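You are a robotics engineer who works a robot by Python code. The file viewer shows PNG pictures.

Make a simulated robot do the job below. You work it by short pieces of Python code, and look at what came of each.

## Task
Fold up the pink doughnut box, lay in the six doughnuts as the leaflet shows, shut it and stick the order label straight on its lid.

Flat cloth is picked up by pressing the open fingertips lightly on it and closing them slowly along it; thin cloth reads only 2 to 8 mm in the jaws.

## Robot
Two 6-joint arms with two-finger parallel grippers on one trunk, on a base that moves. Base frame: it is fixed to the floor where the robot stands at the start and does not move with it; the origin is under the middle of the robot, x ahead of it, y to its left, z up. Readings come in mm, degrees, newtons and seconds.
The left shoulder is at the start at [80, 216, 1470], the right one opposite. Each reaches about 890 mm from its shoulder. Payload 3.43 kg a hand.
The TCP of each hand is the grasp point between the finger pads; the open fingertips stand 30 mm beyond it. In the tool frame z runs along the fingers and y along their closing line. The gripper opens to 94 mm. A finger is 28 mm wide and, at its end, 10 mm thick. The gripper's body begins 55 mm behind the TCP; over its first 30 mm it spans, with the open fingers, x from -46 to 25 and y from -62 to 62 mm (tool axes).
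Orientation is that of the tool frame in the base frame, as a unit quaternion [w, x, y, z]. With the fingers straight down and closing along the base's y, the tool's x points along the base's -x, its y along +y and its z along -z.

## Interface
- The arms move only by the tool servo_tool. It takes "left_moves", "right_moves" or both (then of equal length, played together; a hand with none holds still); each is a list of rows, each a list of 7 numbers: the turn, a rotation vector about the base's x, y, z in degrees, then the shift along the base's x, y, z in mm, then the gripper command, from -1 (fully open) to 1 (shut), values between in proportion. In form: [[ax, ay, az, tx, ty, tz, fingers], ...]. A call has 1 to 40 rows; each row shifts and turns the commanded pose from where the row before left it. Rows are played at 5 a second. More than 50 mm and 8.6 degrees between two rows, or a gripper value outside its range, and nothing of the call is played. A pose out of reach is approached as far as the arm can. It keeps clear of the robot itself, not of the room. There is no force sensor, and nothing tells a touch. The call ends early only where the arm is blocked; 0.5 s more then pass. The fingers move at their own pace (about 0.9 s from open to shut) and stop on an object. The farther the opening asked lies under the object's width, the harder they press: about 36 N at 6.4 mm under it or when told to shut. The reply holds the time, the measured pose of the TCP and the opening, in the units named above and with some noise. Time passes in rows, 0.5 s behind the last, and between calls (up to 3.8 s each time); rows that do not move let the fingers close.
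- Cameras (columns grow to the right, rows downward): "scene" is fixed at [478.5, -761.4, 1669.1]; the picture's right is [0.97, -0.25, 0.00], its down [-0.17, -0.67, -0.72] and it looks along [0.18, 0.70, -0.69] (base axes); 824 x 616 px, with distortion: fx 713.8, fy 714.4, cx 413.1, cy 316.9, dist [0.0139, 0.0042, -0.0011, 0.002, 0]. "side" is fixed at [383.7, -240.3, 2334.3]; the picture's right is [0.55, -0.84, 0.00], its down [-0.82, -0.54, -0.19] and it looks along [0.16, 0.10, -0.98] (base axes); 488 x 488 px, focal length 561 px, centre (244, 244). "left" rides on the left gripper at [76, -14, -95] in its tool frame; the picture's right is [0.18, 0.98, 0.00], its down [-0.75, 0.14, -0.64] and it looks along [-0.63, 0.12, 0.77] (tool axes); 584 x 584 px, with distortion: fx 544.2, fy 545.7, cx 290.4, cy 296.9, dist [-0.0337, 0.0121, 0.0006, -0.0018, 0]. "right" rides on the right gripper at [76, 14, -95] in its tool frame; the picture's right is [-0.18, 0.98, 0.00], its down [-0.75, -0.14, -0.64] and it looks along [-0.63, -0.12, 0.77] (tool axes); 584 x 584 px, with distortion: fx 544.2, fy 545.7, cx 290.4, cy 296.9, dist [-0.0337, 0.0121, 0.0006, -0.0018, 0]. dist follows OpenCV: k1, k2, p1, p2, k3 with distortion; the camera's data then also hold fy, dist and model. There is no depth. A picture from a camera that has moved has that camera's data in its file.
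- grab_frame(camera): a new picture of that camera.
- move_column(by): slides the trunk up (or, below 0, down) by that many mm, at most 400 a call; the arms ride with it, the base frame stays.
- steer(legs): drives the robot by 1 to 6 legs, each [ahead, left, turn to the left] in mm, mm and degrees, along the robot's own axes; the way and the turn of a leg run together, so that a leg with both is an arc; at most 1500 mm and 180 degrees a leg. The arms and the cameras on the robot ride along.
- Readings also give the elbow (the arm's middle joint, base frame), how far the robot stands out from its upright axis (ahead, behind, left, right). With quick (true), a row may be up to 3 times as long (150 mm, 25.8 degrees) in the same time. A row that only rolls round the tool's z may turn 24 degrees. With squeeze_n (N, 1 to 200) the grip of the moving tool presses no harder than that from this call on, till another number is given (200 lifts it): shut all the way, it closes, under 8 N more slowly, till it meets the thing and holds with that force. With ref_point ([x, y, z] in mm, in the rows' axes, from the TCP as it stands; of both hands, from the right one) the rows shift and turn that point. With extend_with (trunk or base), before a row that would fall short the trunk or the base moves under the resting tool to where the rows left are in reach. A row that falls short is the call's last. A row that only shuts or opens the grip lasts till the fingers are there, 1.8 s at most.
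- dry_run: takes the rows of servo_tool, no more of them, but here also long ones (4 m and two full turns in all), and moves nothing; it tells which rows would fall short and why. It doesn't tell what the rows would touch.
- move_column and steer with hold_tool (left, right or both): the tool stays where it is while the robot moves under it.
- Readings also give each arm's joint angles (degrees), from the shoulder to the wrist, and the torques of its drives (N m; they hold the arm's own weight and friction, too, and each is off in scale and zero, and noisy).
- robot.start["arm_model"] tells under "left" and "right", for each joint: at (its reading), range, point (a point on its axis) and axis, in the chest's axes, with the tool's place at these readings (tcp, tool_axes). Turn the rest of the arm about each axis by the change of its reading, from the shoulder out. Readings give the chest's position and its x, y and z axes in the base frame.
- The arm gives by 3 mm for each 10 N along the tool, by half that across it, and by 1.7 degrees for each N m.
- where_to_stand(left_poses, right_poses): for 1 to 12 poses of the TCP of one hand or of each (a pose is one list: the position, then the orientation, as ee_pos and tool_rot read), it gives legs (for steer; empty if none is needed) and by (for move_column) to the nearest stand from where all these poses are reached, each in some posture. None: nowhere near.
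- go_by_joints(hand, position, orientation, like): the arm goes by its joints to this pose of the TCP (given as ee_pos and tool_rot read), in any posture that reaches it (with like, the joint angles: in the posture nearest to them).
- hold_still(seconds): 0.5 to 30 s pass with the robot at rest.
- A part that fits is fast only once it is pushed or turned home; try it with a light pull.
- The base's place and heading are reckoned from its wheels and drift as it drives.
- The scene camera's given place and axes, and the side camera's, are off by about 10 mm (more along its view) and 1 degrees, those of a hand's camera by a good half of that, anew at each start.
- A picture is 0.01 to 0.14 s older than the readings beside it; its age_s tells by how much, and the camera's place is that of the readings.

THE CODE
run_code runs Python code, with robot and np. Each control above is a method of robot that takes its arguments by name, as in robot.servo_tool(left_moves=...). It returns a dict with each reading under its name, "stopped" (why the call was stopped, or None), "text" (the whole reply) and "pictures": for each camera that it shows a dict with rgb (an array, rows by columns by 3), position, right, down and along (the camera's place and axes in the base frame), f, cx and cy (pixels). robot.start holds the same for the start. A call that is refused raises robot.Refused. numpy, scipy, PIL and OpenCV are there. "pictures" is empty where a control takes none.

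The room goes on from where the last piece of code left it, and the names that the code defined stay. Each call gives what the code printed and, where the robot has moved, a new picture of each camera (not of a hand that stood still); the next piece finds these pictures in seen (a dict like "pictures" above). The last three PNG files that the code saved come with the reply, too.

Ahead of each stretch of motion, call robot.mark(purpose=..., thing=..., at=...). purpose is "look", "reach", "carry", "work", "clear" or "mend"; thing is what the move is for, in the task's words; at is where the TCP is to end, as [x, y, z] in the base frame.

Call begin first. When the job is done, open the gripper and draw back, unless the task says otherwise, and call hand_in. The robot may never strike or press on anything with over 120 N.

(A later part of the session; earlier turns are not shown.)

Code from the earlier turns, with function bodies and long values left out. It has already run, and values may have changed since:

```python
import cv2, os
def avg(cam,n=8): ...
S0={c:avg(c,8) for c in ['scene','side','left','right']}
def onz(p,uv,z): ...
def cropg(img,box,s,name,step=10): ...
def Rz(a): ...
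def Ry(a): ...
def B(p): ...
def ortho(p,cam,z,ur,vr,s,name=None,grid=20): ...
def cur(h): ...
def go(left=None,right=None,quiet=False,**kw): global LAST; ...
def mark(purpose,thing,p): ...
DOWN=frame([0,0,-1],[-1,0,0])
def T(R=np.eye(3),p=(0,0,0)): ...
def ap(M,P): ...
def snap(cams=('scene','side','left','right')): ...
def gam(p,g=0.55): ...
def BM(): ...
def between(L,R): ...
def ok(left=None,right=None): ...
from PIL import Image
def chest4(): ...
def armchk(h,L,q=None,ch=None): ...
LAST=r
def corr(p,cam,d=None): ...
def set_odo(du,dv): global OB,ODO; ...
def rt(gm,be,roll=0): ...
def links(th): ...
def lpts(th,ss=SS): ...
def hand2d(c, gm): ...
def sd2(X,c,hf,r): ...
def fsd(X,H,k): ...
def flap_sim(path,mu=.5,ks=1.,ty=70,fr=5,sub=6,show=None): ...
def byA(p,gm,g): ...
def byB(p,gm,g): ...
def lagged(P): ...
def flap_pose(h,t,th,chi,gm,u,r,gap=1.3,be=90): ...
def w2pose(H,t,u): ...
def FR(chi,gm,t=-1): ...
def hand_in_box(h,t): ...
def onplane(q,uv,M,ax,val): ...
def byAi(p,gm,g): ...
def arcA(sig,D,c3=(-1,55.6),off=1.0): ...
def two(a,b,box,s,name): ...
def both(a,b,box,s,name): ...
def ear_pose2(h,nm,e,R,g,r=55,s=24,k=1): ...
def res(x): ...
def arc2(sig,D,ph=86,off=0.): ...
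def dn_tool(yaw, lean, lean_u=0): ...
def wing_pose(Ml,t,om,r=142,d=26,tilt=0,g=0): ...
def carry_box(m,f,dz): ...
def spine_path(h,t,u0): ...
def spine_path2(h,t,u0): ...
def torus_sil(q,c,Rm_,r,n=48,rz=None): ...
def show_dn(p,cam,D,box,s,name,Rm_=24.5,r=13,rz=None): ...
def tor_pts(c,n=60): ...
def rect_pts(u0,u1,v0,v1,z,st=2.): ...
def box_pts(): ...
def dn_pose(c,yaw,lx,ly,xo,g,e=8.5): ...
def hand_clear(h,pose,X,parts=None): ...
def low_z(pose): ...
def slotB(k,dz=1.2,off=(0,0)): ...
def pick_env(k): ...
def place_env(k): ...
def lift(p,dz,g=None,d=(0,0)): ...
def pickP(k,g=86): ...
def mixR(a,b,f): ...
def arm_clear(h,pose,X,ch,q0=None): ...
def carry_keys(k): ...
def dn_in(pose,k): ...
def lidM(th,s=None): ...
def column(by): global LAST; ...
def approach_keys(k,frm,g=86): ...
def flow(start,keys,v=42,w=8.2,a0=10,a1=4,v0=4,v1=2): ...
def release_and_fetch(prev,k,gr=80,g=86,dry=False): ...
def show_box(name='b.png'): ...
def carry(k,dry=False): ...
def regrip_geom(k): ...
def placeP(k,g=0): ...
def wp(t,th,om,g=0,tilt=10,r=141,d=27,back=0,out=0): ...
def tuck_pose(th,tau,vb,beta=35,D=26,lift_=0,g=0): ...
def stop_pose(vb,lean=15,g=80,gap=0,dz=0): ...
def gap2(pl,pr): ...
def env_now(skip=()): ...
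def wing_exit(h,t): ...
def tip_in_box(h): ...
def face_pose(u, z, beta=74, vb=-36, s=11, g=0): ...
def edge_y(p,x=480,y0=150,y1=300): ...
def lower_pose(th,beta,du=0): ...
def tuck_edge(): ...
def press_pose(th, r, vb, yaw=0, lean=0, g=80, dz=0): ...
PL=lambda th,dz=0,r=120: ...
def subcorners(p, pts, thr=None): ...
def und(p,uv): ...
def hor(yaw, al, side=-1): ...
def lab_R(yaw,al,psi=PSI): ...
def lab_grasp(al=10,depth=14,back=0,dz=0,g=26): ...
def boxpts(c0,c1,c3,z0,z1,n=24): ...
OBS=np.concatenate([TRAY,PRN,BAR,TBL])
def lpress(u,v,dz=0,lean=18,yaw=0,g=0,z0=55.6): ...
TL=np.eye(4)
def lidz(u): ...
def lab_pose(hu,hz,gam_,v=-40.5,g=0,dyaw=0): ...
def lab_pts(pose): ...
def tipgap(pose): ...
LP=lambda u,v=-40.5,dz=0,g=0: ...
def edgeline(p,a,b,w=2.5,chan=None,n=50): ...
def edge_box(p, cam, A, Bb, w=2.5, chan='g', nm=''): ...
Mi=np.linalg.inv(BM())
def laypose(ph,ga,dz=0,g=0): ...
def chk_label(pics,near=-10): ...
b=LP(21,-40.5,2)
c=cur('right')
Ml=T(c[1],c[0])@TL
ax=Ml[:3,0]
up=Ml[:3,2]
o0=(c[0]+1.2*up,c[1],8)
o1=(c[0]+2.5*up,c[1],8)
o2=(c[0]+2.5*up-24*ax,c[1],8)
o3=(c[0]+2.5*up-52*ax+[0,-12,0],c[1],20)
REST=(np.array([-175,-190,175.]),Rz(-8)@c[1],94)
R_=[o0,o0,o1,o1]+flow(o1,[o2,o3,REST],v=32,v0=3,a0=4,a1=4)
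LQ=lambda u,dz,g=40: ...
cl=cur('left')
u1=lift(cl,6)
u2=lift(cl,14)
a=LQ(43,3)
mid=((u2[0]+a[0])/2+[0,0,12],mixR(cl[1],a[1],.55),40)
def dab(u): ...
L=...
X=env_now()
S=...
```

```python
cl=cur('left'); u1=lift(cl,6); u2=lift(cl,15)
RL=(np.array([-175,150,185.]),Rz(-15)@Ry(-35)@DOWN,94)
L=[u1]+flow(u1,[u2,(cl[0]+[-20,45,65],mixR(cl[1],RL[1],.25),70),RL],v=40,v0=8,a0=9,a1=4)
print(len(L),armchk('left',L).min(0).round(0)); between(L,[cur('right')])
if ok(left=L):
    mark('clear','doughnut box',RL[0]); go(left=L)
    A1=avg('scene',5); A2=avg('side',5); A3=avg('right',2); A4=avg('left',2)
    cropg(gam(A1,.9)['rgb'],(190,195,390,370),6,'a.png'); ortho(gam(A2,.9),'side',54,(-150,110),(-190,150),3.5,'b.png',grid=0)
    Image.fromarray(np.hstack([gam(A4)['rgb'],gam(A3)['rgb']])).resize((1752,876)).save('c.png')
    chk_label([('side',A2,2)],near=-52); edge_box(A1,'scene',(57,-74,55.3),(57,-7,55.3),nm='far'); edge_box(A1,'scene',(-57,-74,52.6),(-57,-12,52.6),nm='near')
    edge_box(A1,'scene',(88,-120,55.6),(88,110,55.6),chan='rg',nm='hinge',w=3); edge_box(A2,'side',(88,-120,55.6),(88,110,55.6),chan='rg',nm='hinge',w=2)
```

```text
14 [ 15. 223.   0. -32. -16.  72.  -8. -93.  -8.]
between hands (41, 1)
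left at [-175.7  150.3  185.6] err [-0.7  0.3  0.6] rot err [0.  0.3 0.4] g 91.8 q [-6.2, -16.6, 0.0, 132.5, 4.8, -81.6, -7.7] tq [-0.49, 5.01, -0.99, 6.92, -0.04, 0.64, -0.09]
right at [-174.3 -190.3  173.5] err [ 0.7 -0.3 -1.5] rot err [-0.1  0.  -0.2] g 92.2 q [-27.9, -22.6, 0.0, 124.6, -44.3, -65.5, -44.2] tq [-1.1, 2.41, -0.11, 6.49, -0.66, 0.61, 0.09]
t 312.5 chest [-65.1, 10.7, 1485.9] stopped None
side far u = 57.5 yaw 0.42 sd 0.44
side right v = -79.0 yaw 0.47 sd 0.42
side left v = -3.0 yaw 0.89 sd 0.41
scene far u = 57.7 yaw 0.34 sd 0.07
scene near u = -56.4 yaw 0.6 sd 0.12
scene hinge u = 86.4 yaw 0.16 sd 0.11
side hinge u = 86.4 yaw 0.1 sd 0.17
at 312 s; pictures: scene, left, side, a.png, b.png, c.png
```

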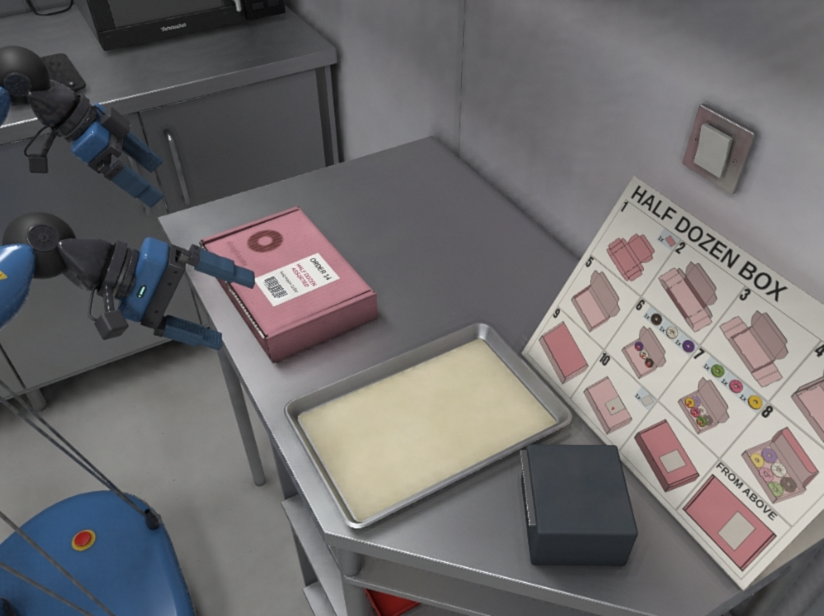

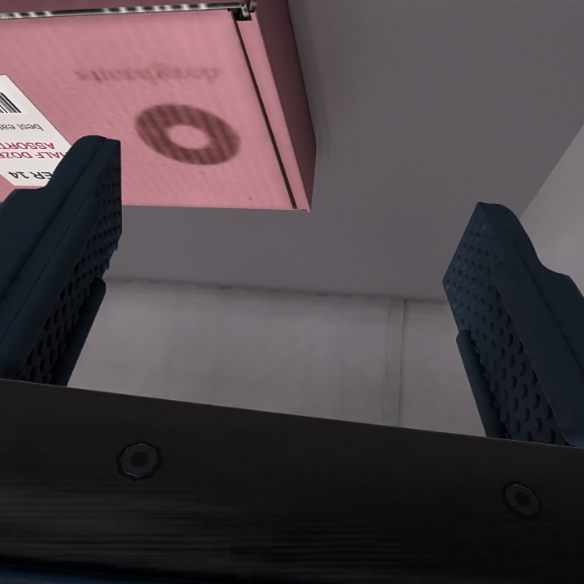

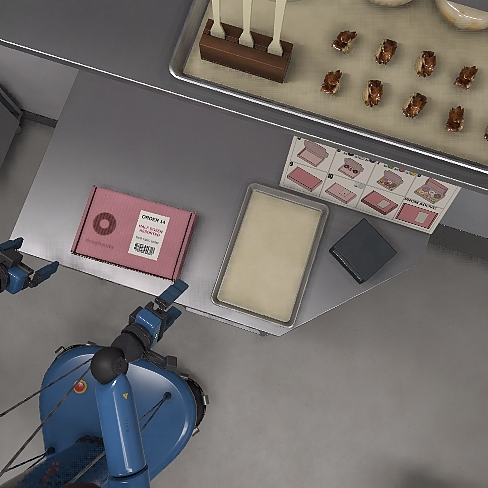

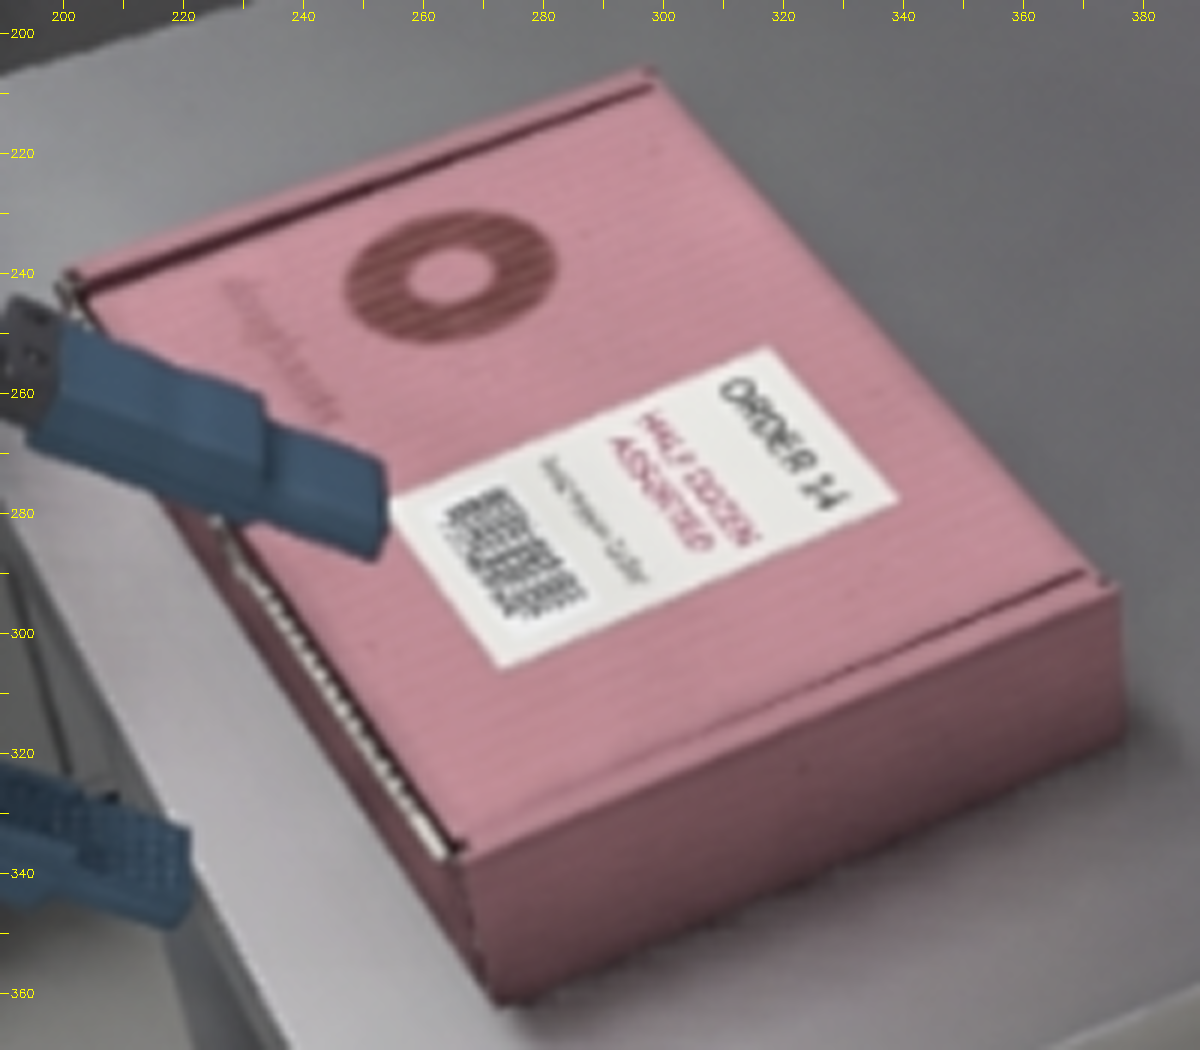

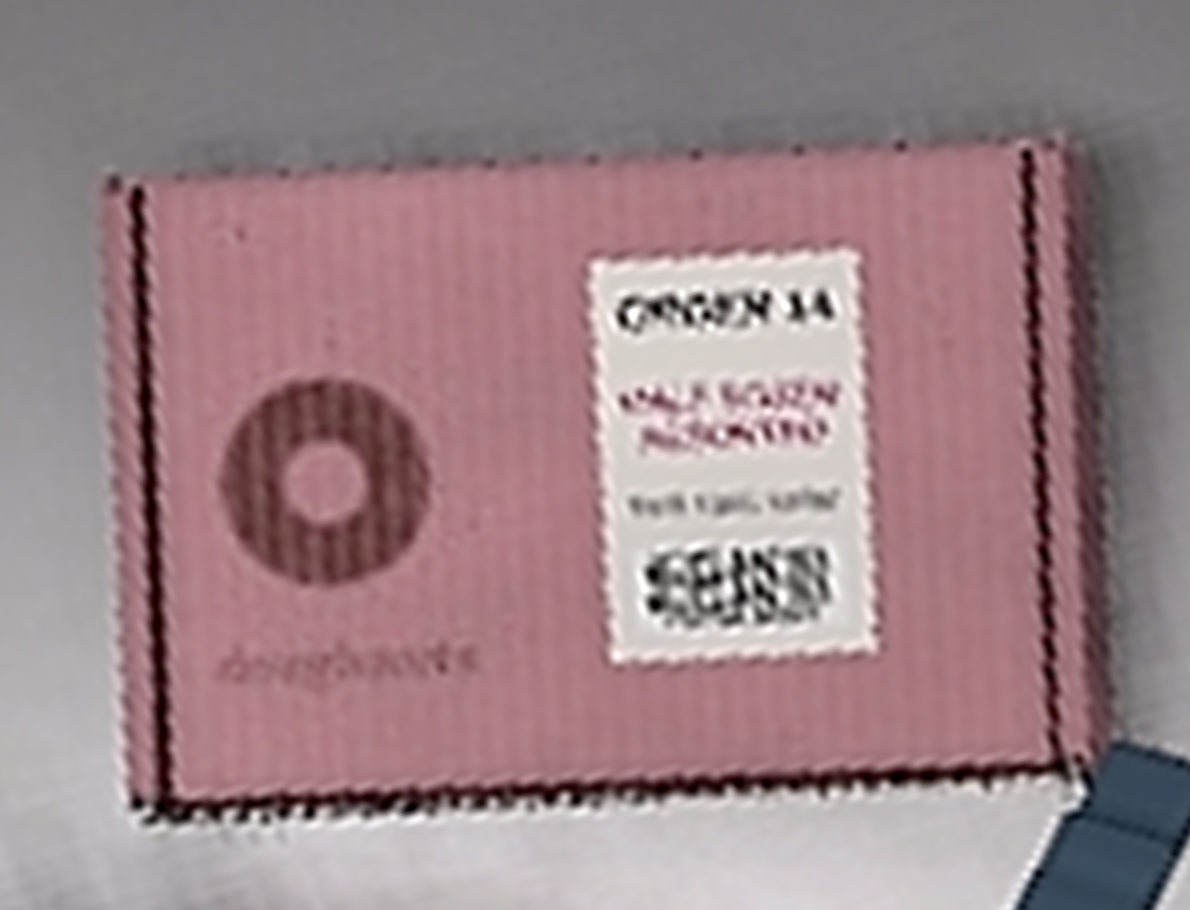

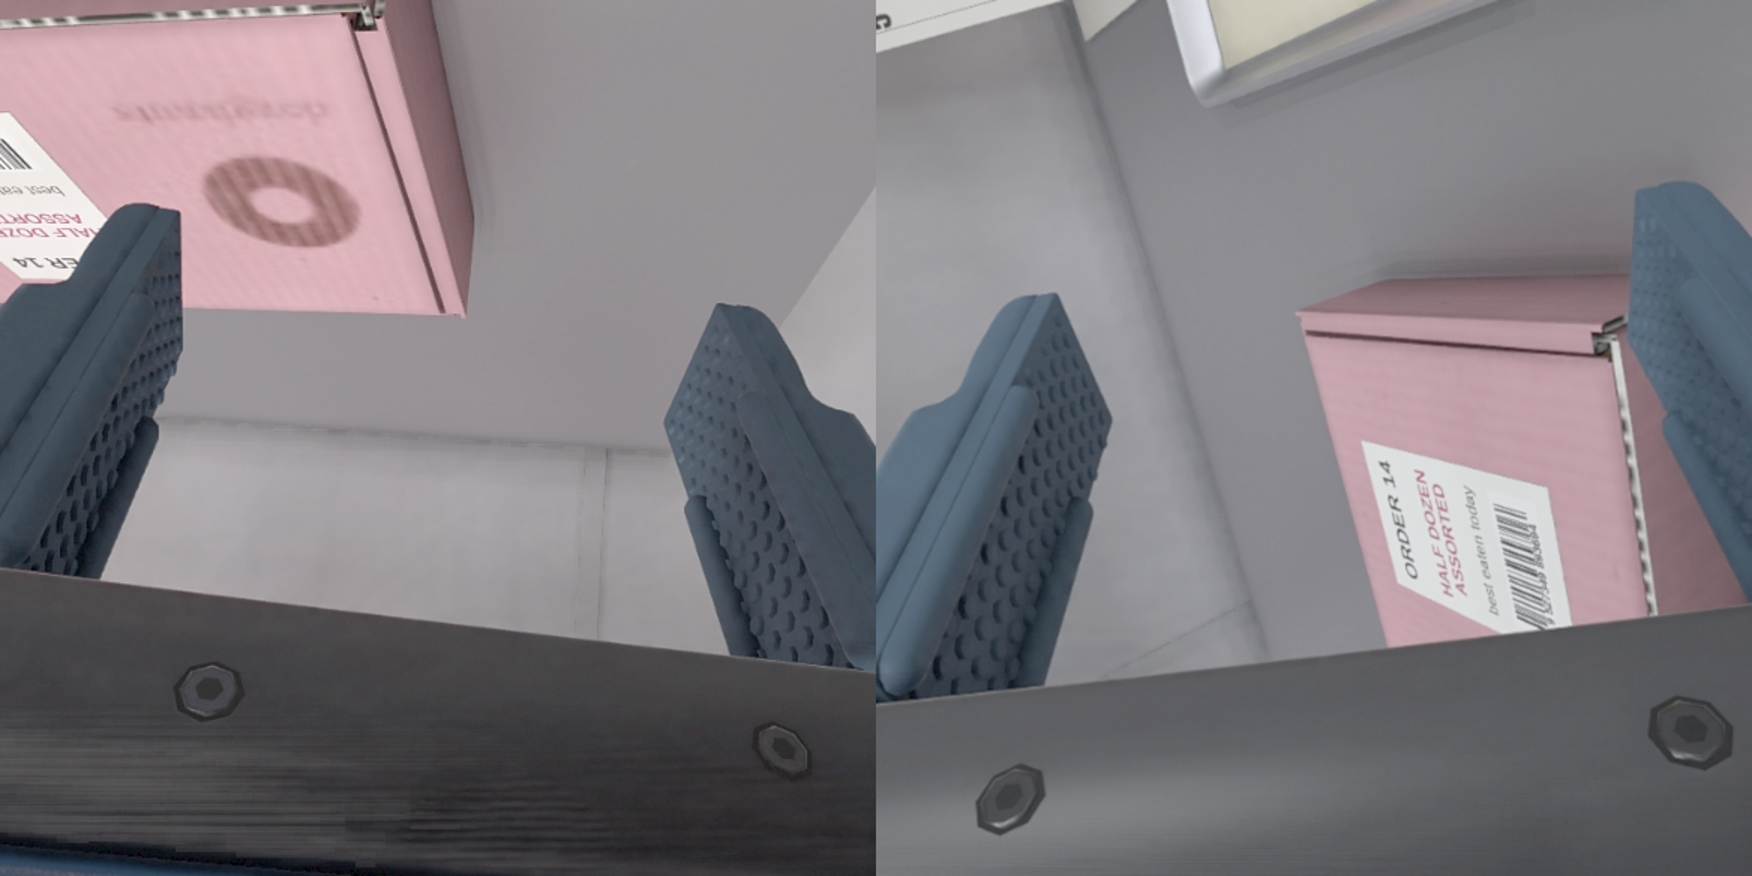

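```python
robot.hold_still(seconds=3)
B1=avg('scene',4); B3=avg('right',2); B4=avg('left',2)
def shift(a,b,box):
    f=lambda p: cv2.cvtColor(p['rgb'][box[1]:box[3],box[0]:box[2]],cv2.COLOR_RGB2GRAY).astype(np.float32)
    A,Bb=f(a),f(b); return np.round(cv2.phaseCorrelate(A,Bb,cv2.createHanningWindow(A.shape[::-1],cv2.CV_32F))[0],2)
print('lid front / label / wall after 3 s (px):',shift(A3,B3,(440,215,505,330)),shift(A3,B3,(320,285,470,410)),shift(A4,B4,(150,0,280,90)))
print('since the start (px): printer',shift(S0['scene'],B1,(560,520,650,580)),'tray',shift(S0['scene'],B1,(330,490,400,535)),'leaflet',shift(S0['scene'],B1,(630,180,820,560)))
Image.fromarray(np.hstack([gam(S0['scene'])['rgb'],gam(B1)['rgb']])).save('a.png')
cropg(gam(B3,.6)['rgb'],(440,170,560,290),9,'b.png'); cropg(gam(B4,.6)['rgb'],(180,0,320,80),9,'c.png')
q3=corr(B3,'right'); q4=corr(B4,'left'); q1=corr(B1,'scene')
E=edgeline(B3,(495,240),(517,400),3); print('front wall top edge, right cam',ap(Mi,B(onz(q3,E,880+54.3))).mean(0))
print(onplane(q1,np.array((445,859))/6+[190,195]-.5,BM(),2,54.3),onplane(q1,np.array((497,1007))/6+[190,195]-.5,BM(),2,0))
```

```text
lid front / label / wall after 3 s (px): [-0.2 -0.1] [-0.1  0.5] [ 2.5 -3.2]
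since the start (px): printer [ 0.1 -0.1] tray [-0.2  0.6] leaflet [-0.  0.]
front wall top edge, right cam [-98.  -91.   54.3]
[ -95.3 -135.7   54.3] [ -90.5 -136.2    0. ]
at 315 s; pictures: scene, side, a.png, b.png, c.png
```

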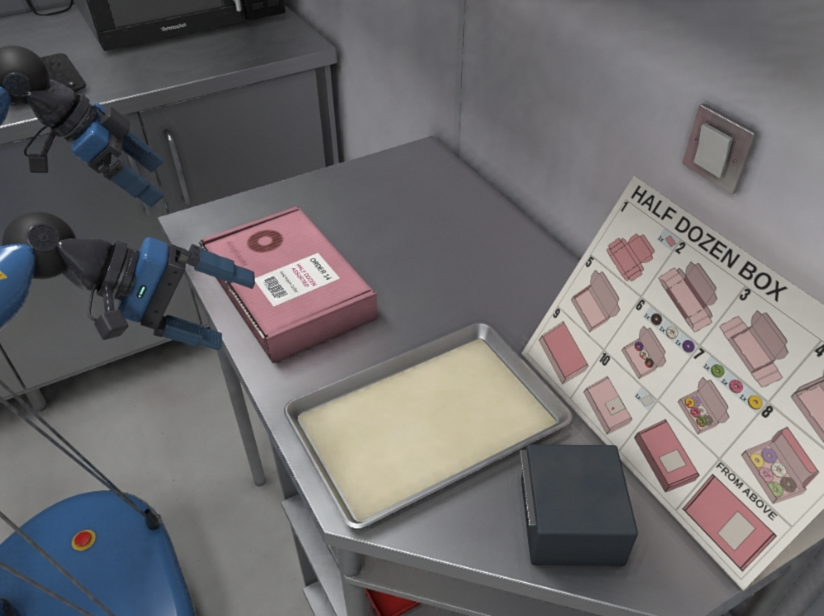

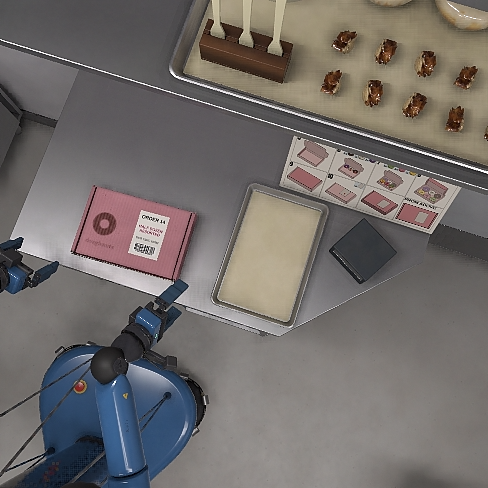

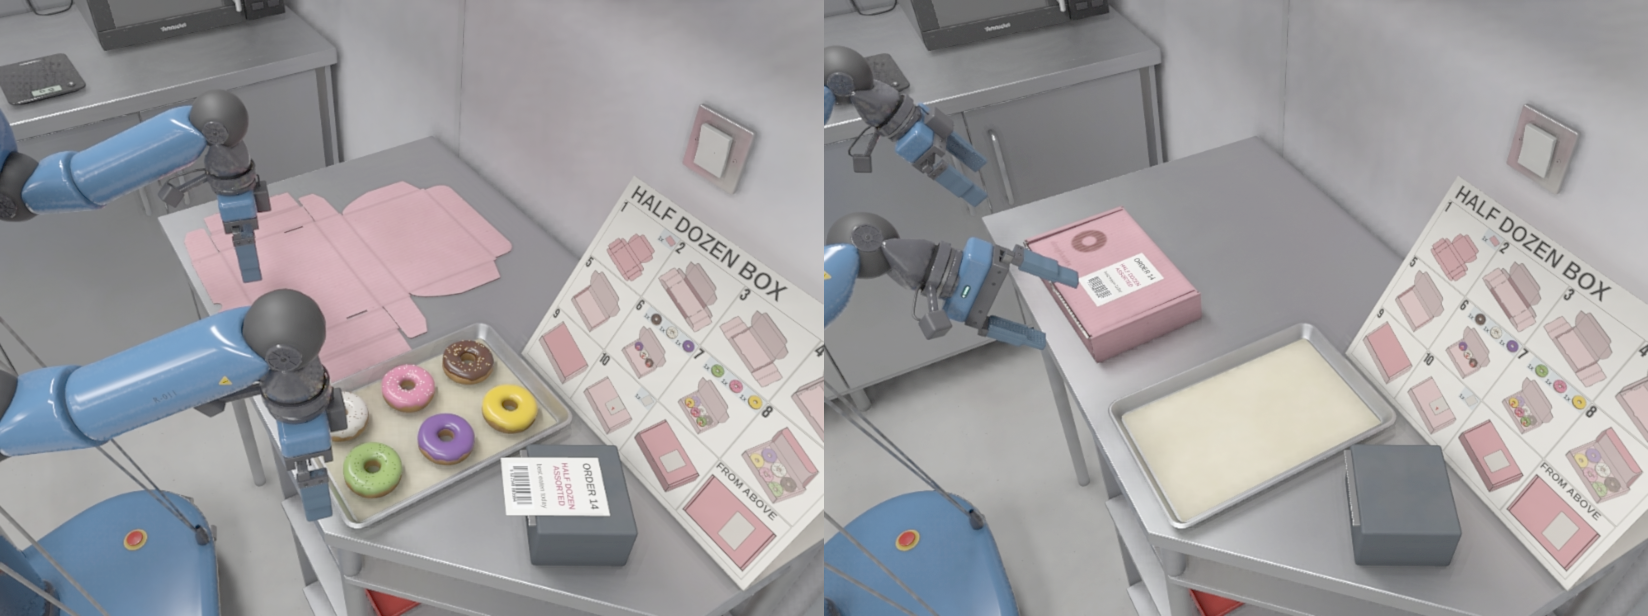

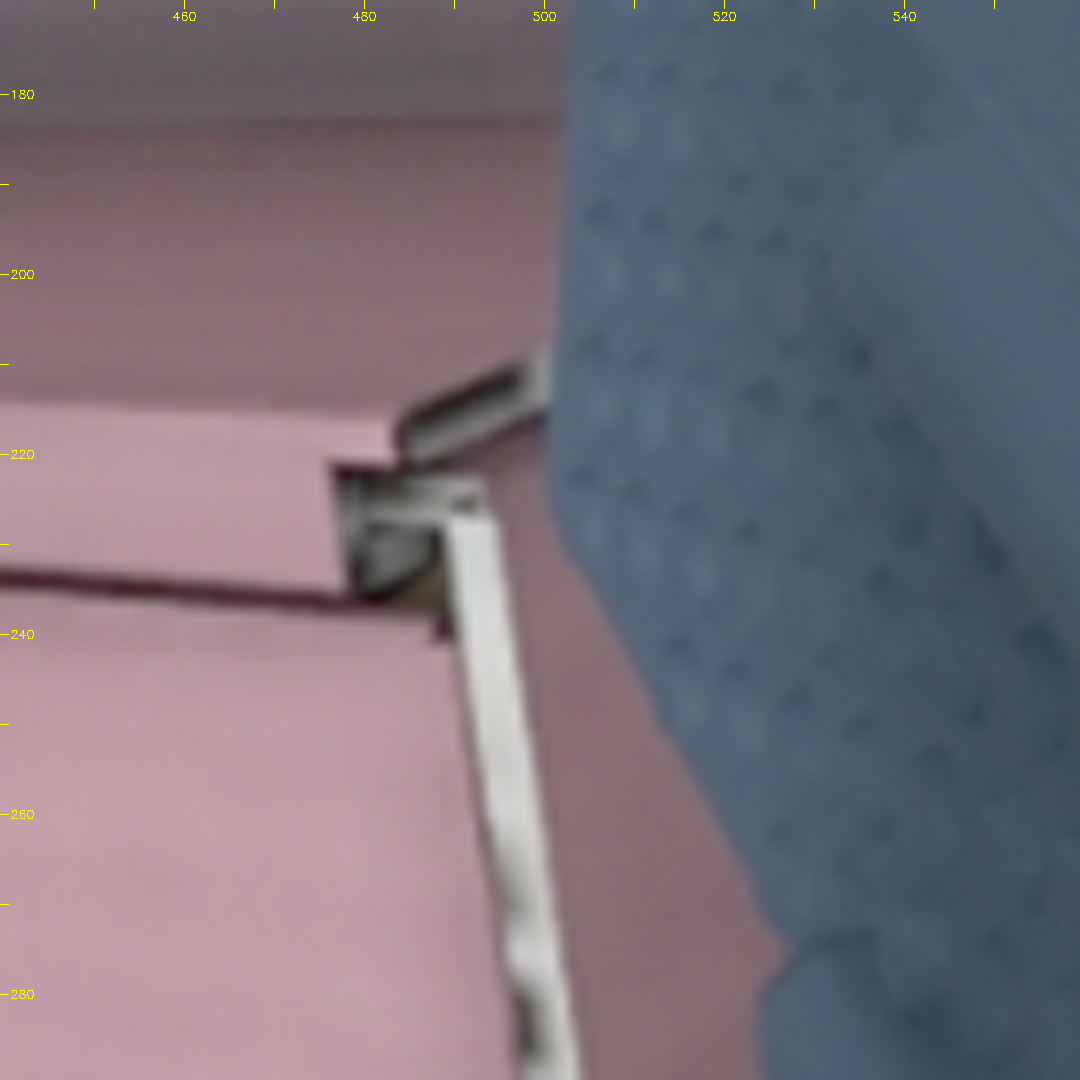

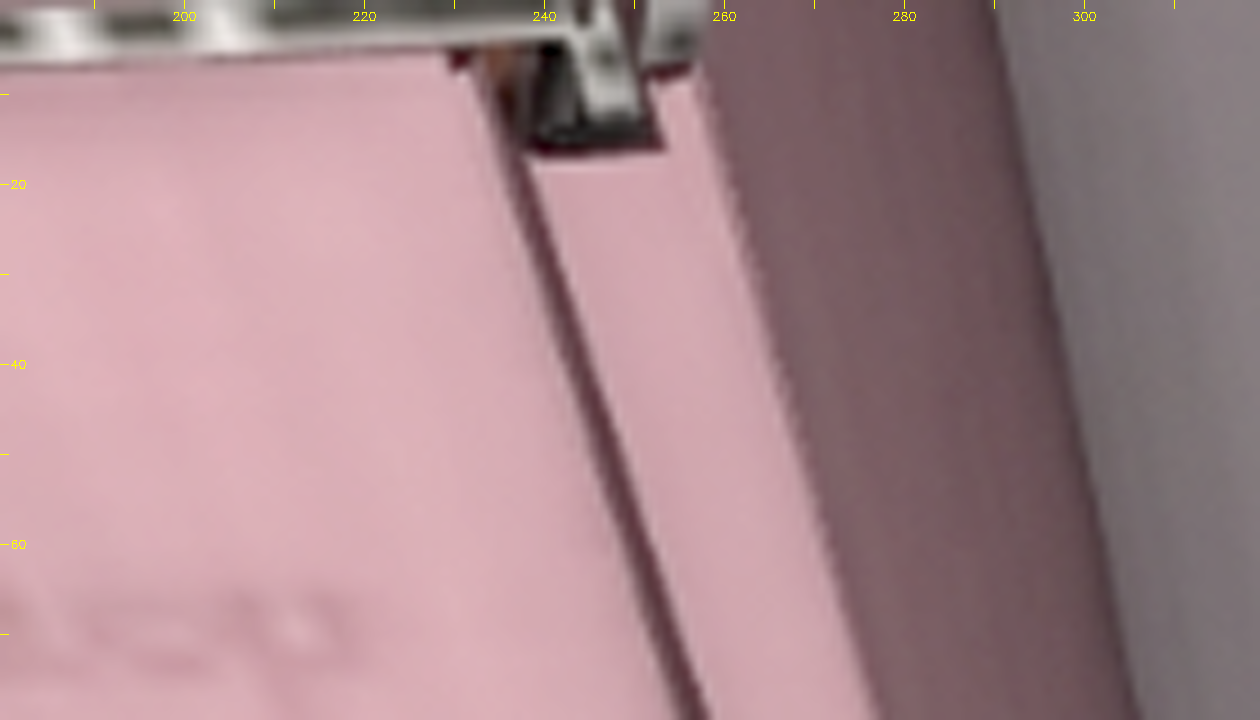

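```python
print('left cam: corner',shift(A4,B4,(150,0,280,90)),'logo',shift(A4,B4,(128,90,255,180)),'far corner',shift(A4,B4,(260,170,340,230)),'wall joint behind the table',shift(A4,B4,(340,270,430,360)))
print('scene: box',shift(A1,B1,(255,200,390,365)),'box left front',shift(A1,B1,(195,222,245,250)))
print('left camera moved',np.array(B4['position'])-np.array(A4['position']),np.degrees(np.arccos(np.clip(np.dot(B4['along'],A4['along'])/np.linalg.norm(B4['along'])/np.linalg.norm(A4['along']),-1,1))))
```

```text
left cam: corner [ 2.5 -3.2] logo [ 2.3 -2.7] far corner [ 2.9 -2.8] wall joint behind the table [ 4.3 -6.2]
scene: box [0.5 0. ] box left front [-0.  0.]
left camera moved [1.6 0.8 0.2] 0.6040601689797307
at 315 s; pictures: none, as the robot has not moved
```

Request:
hand_in()

```text
Handed in.
```

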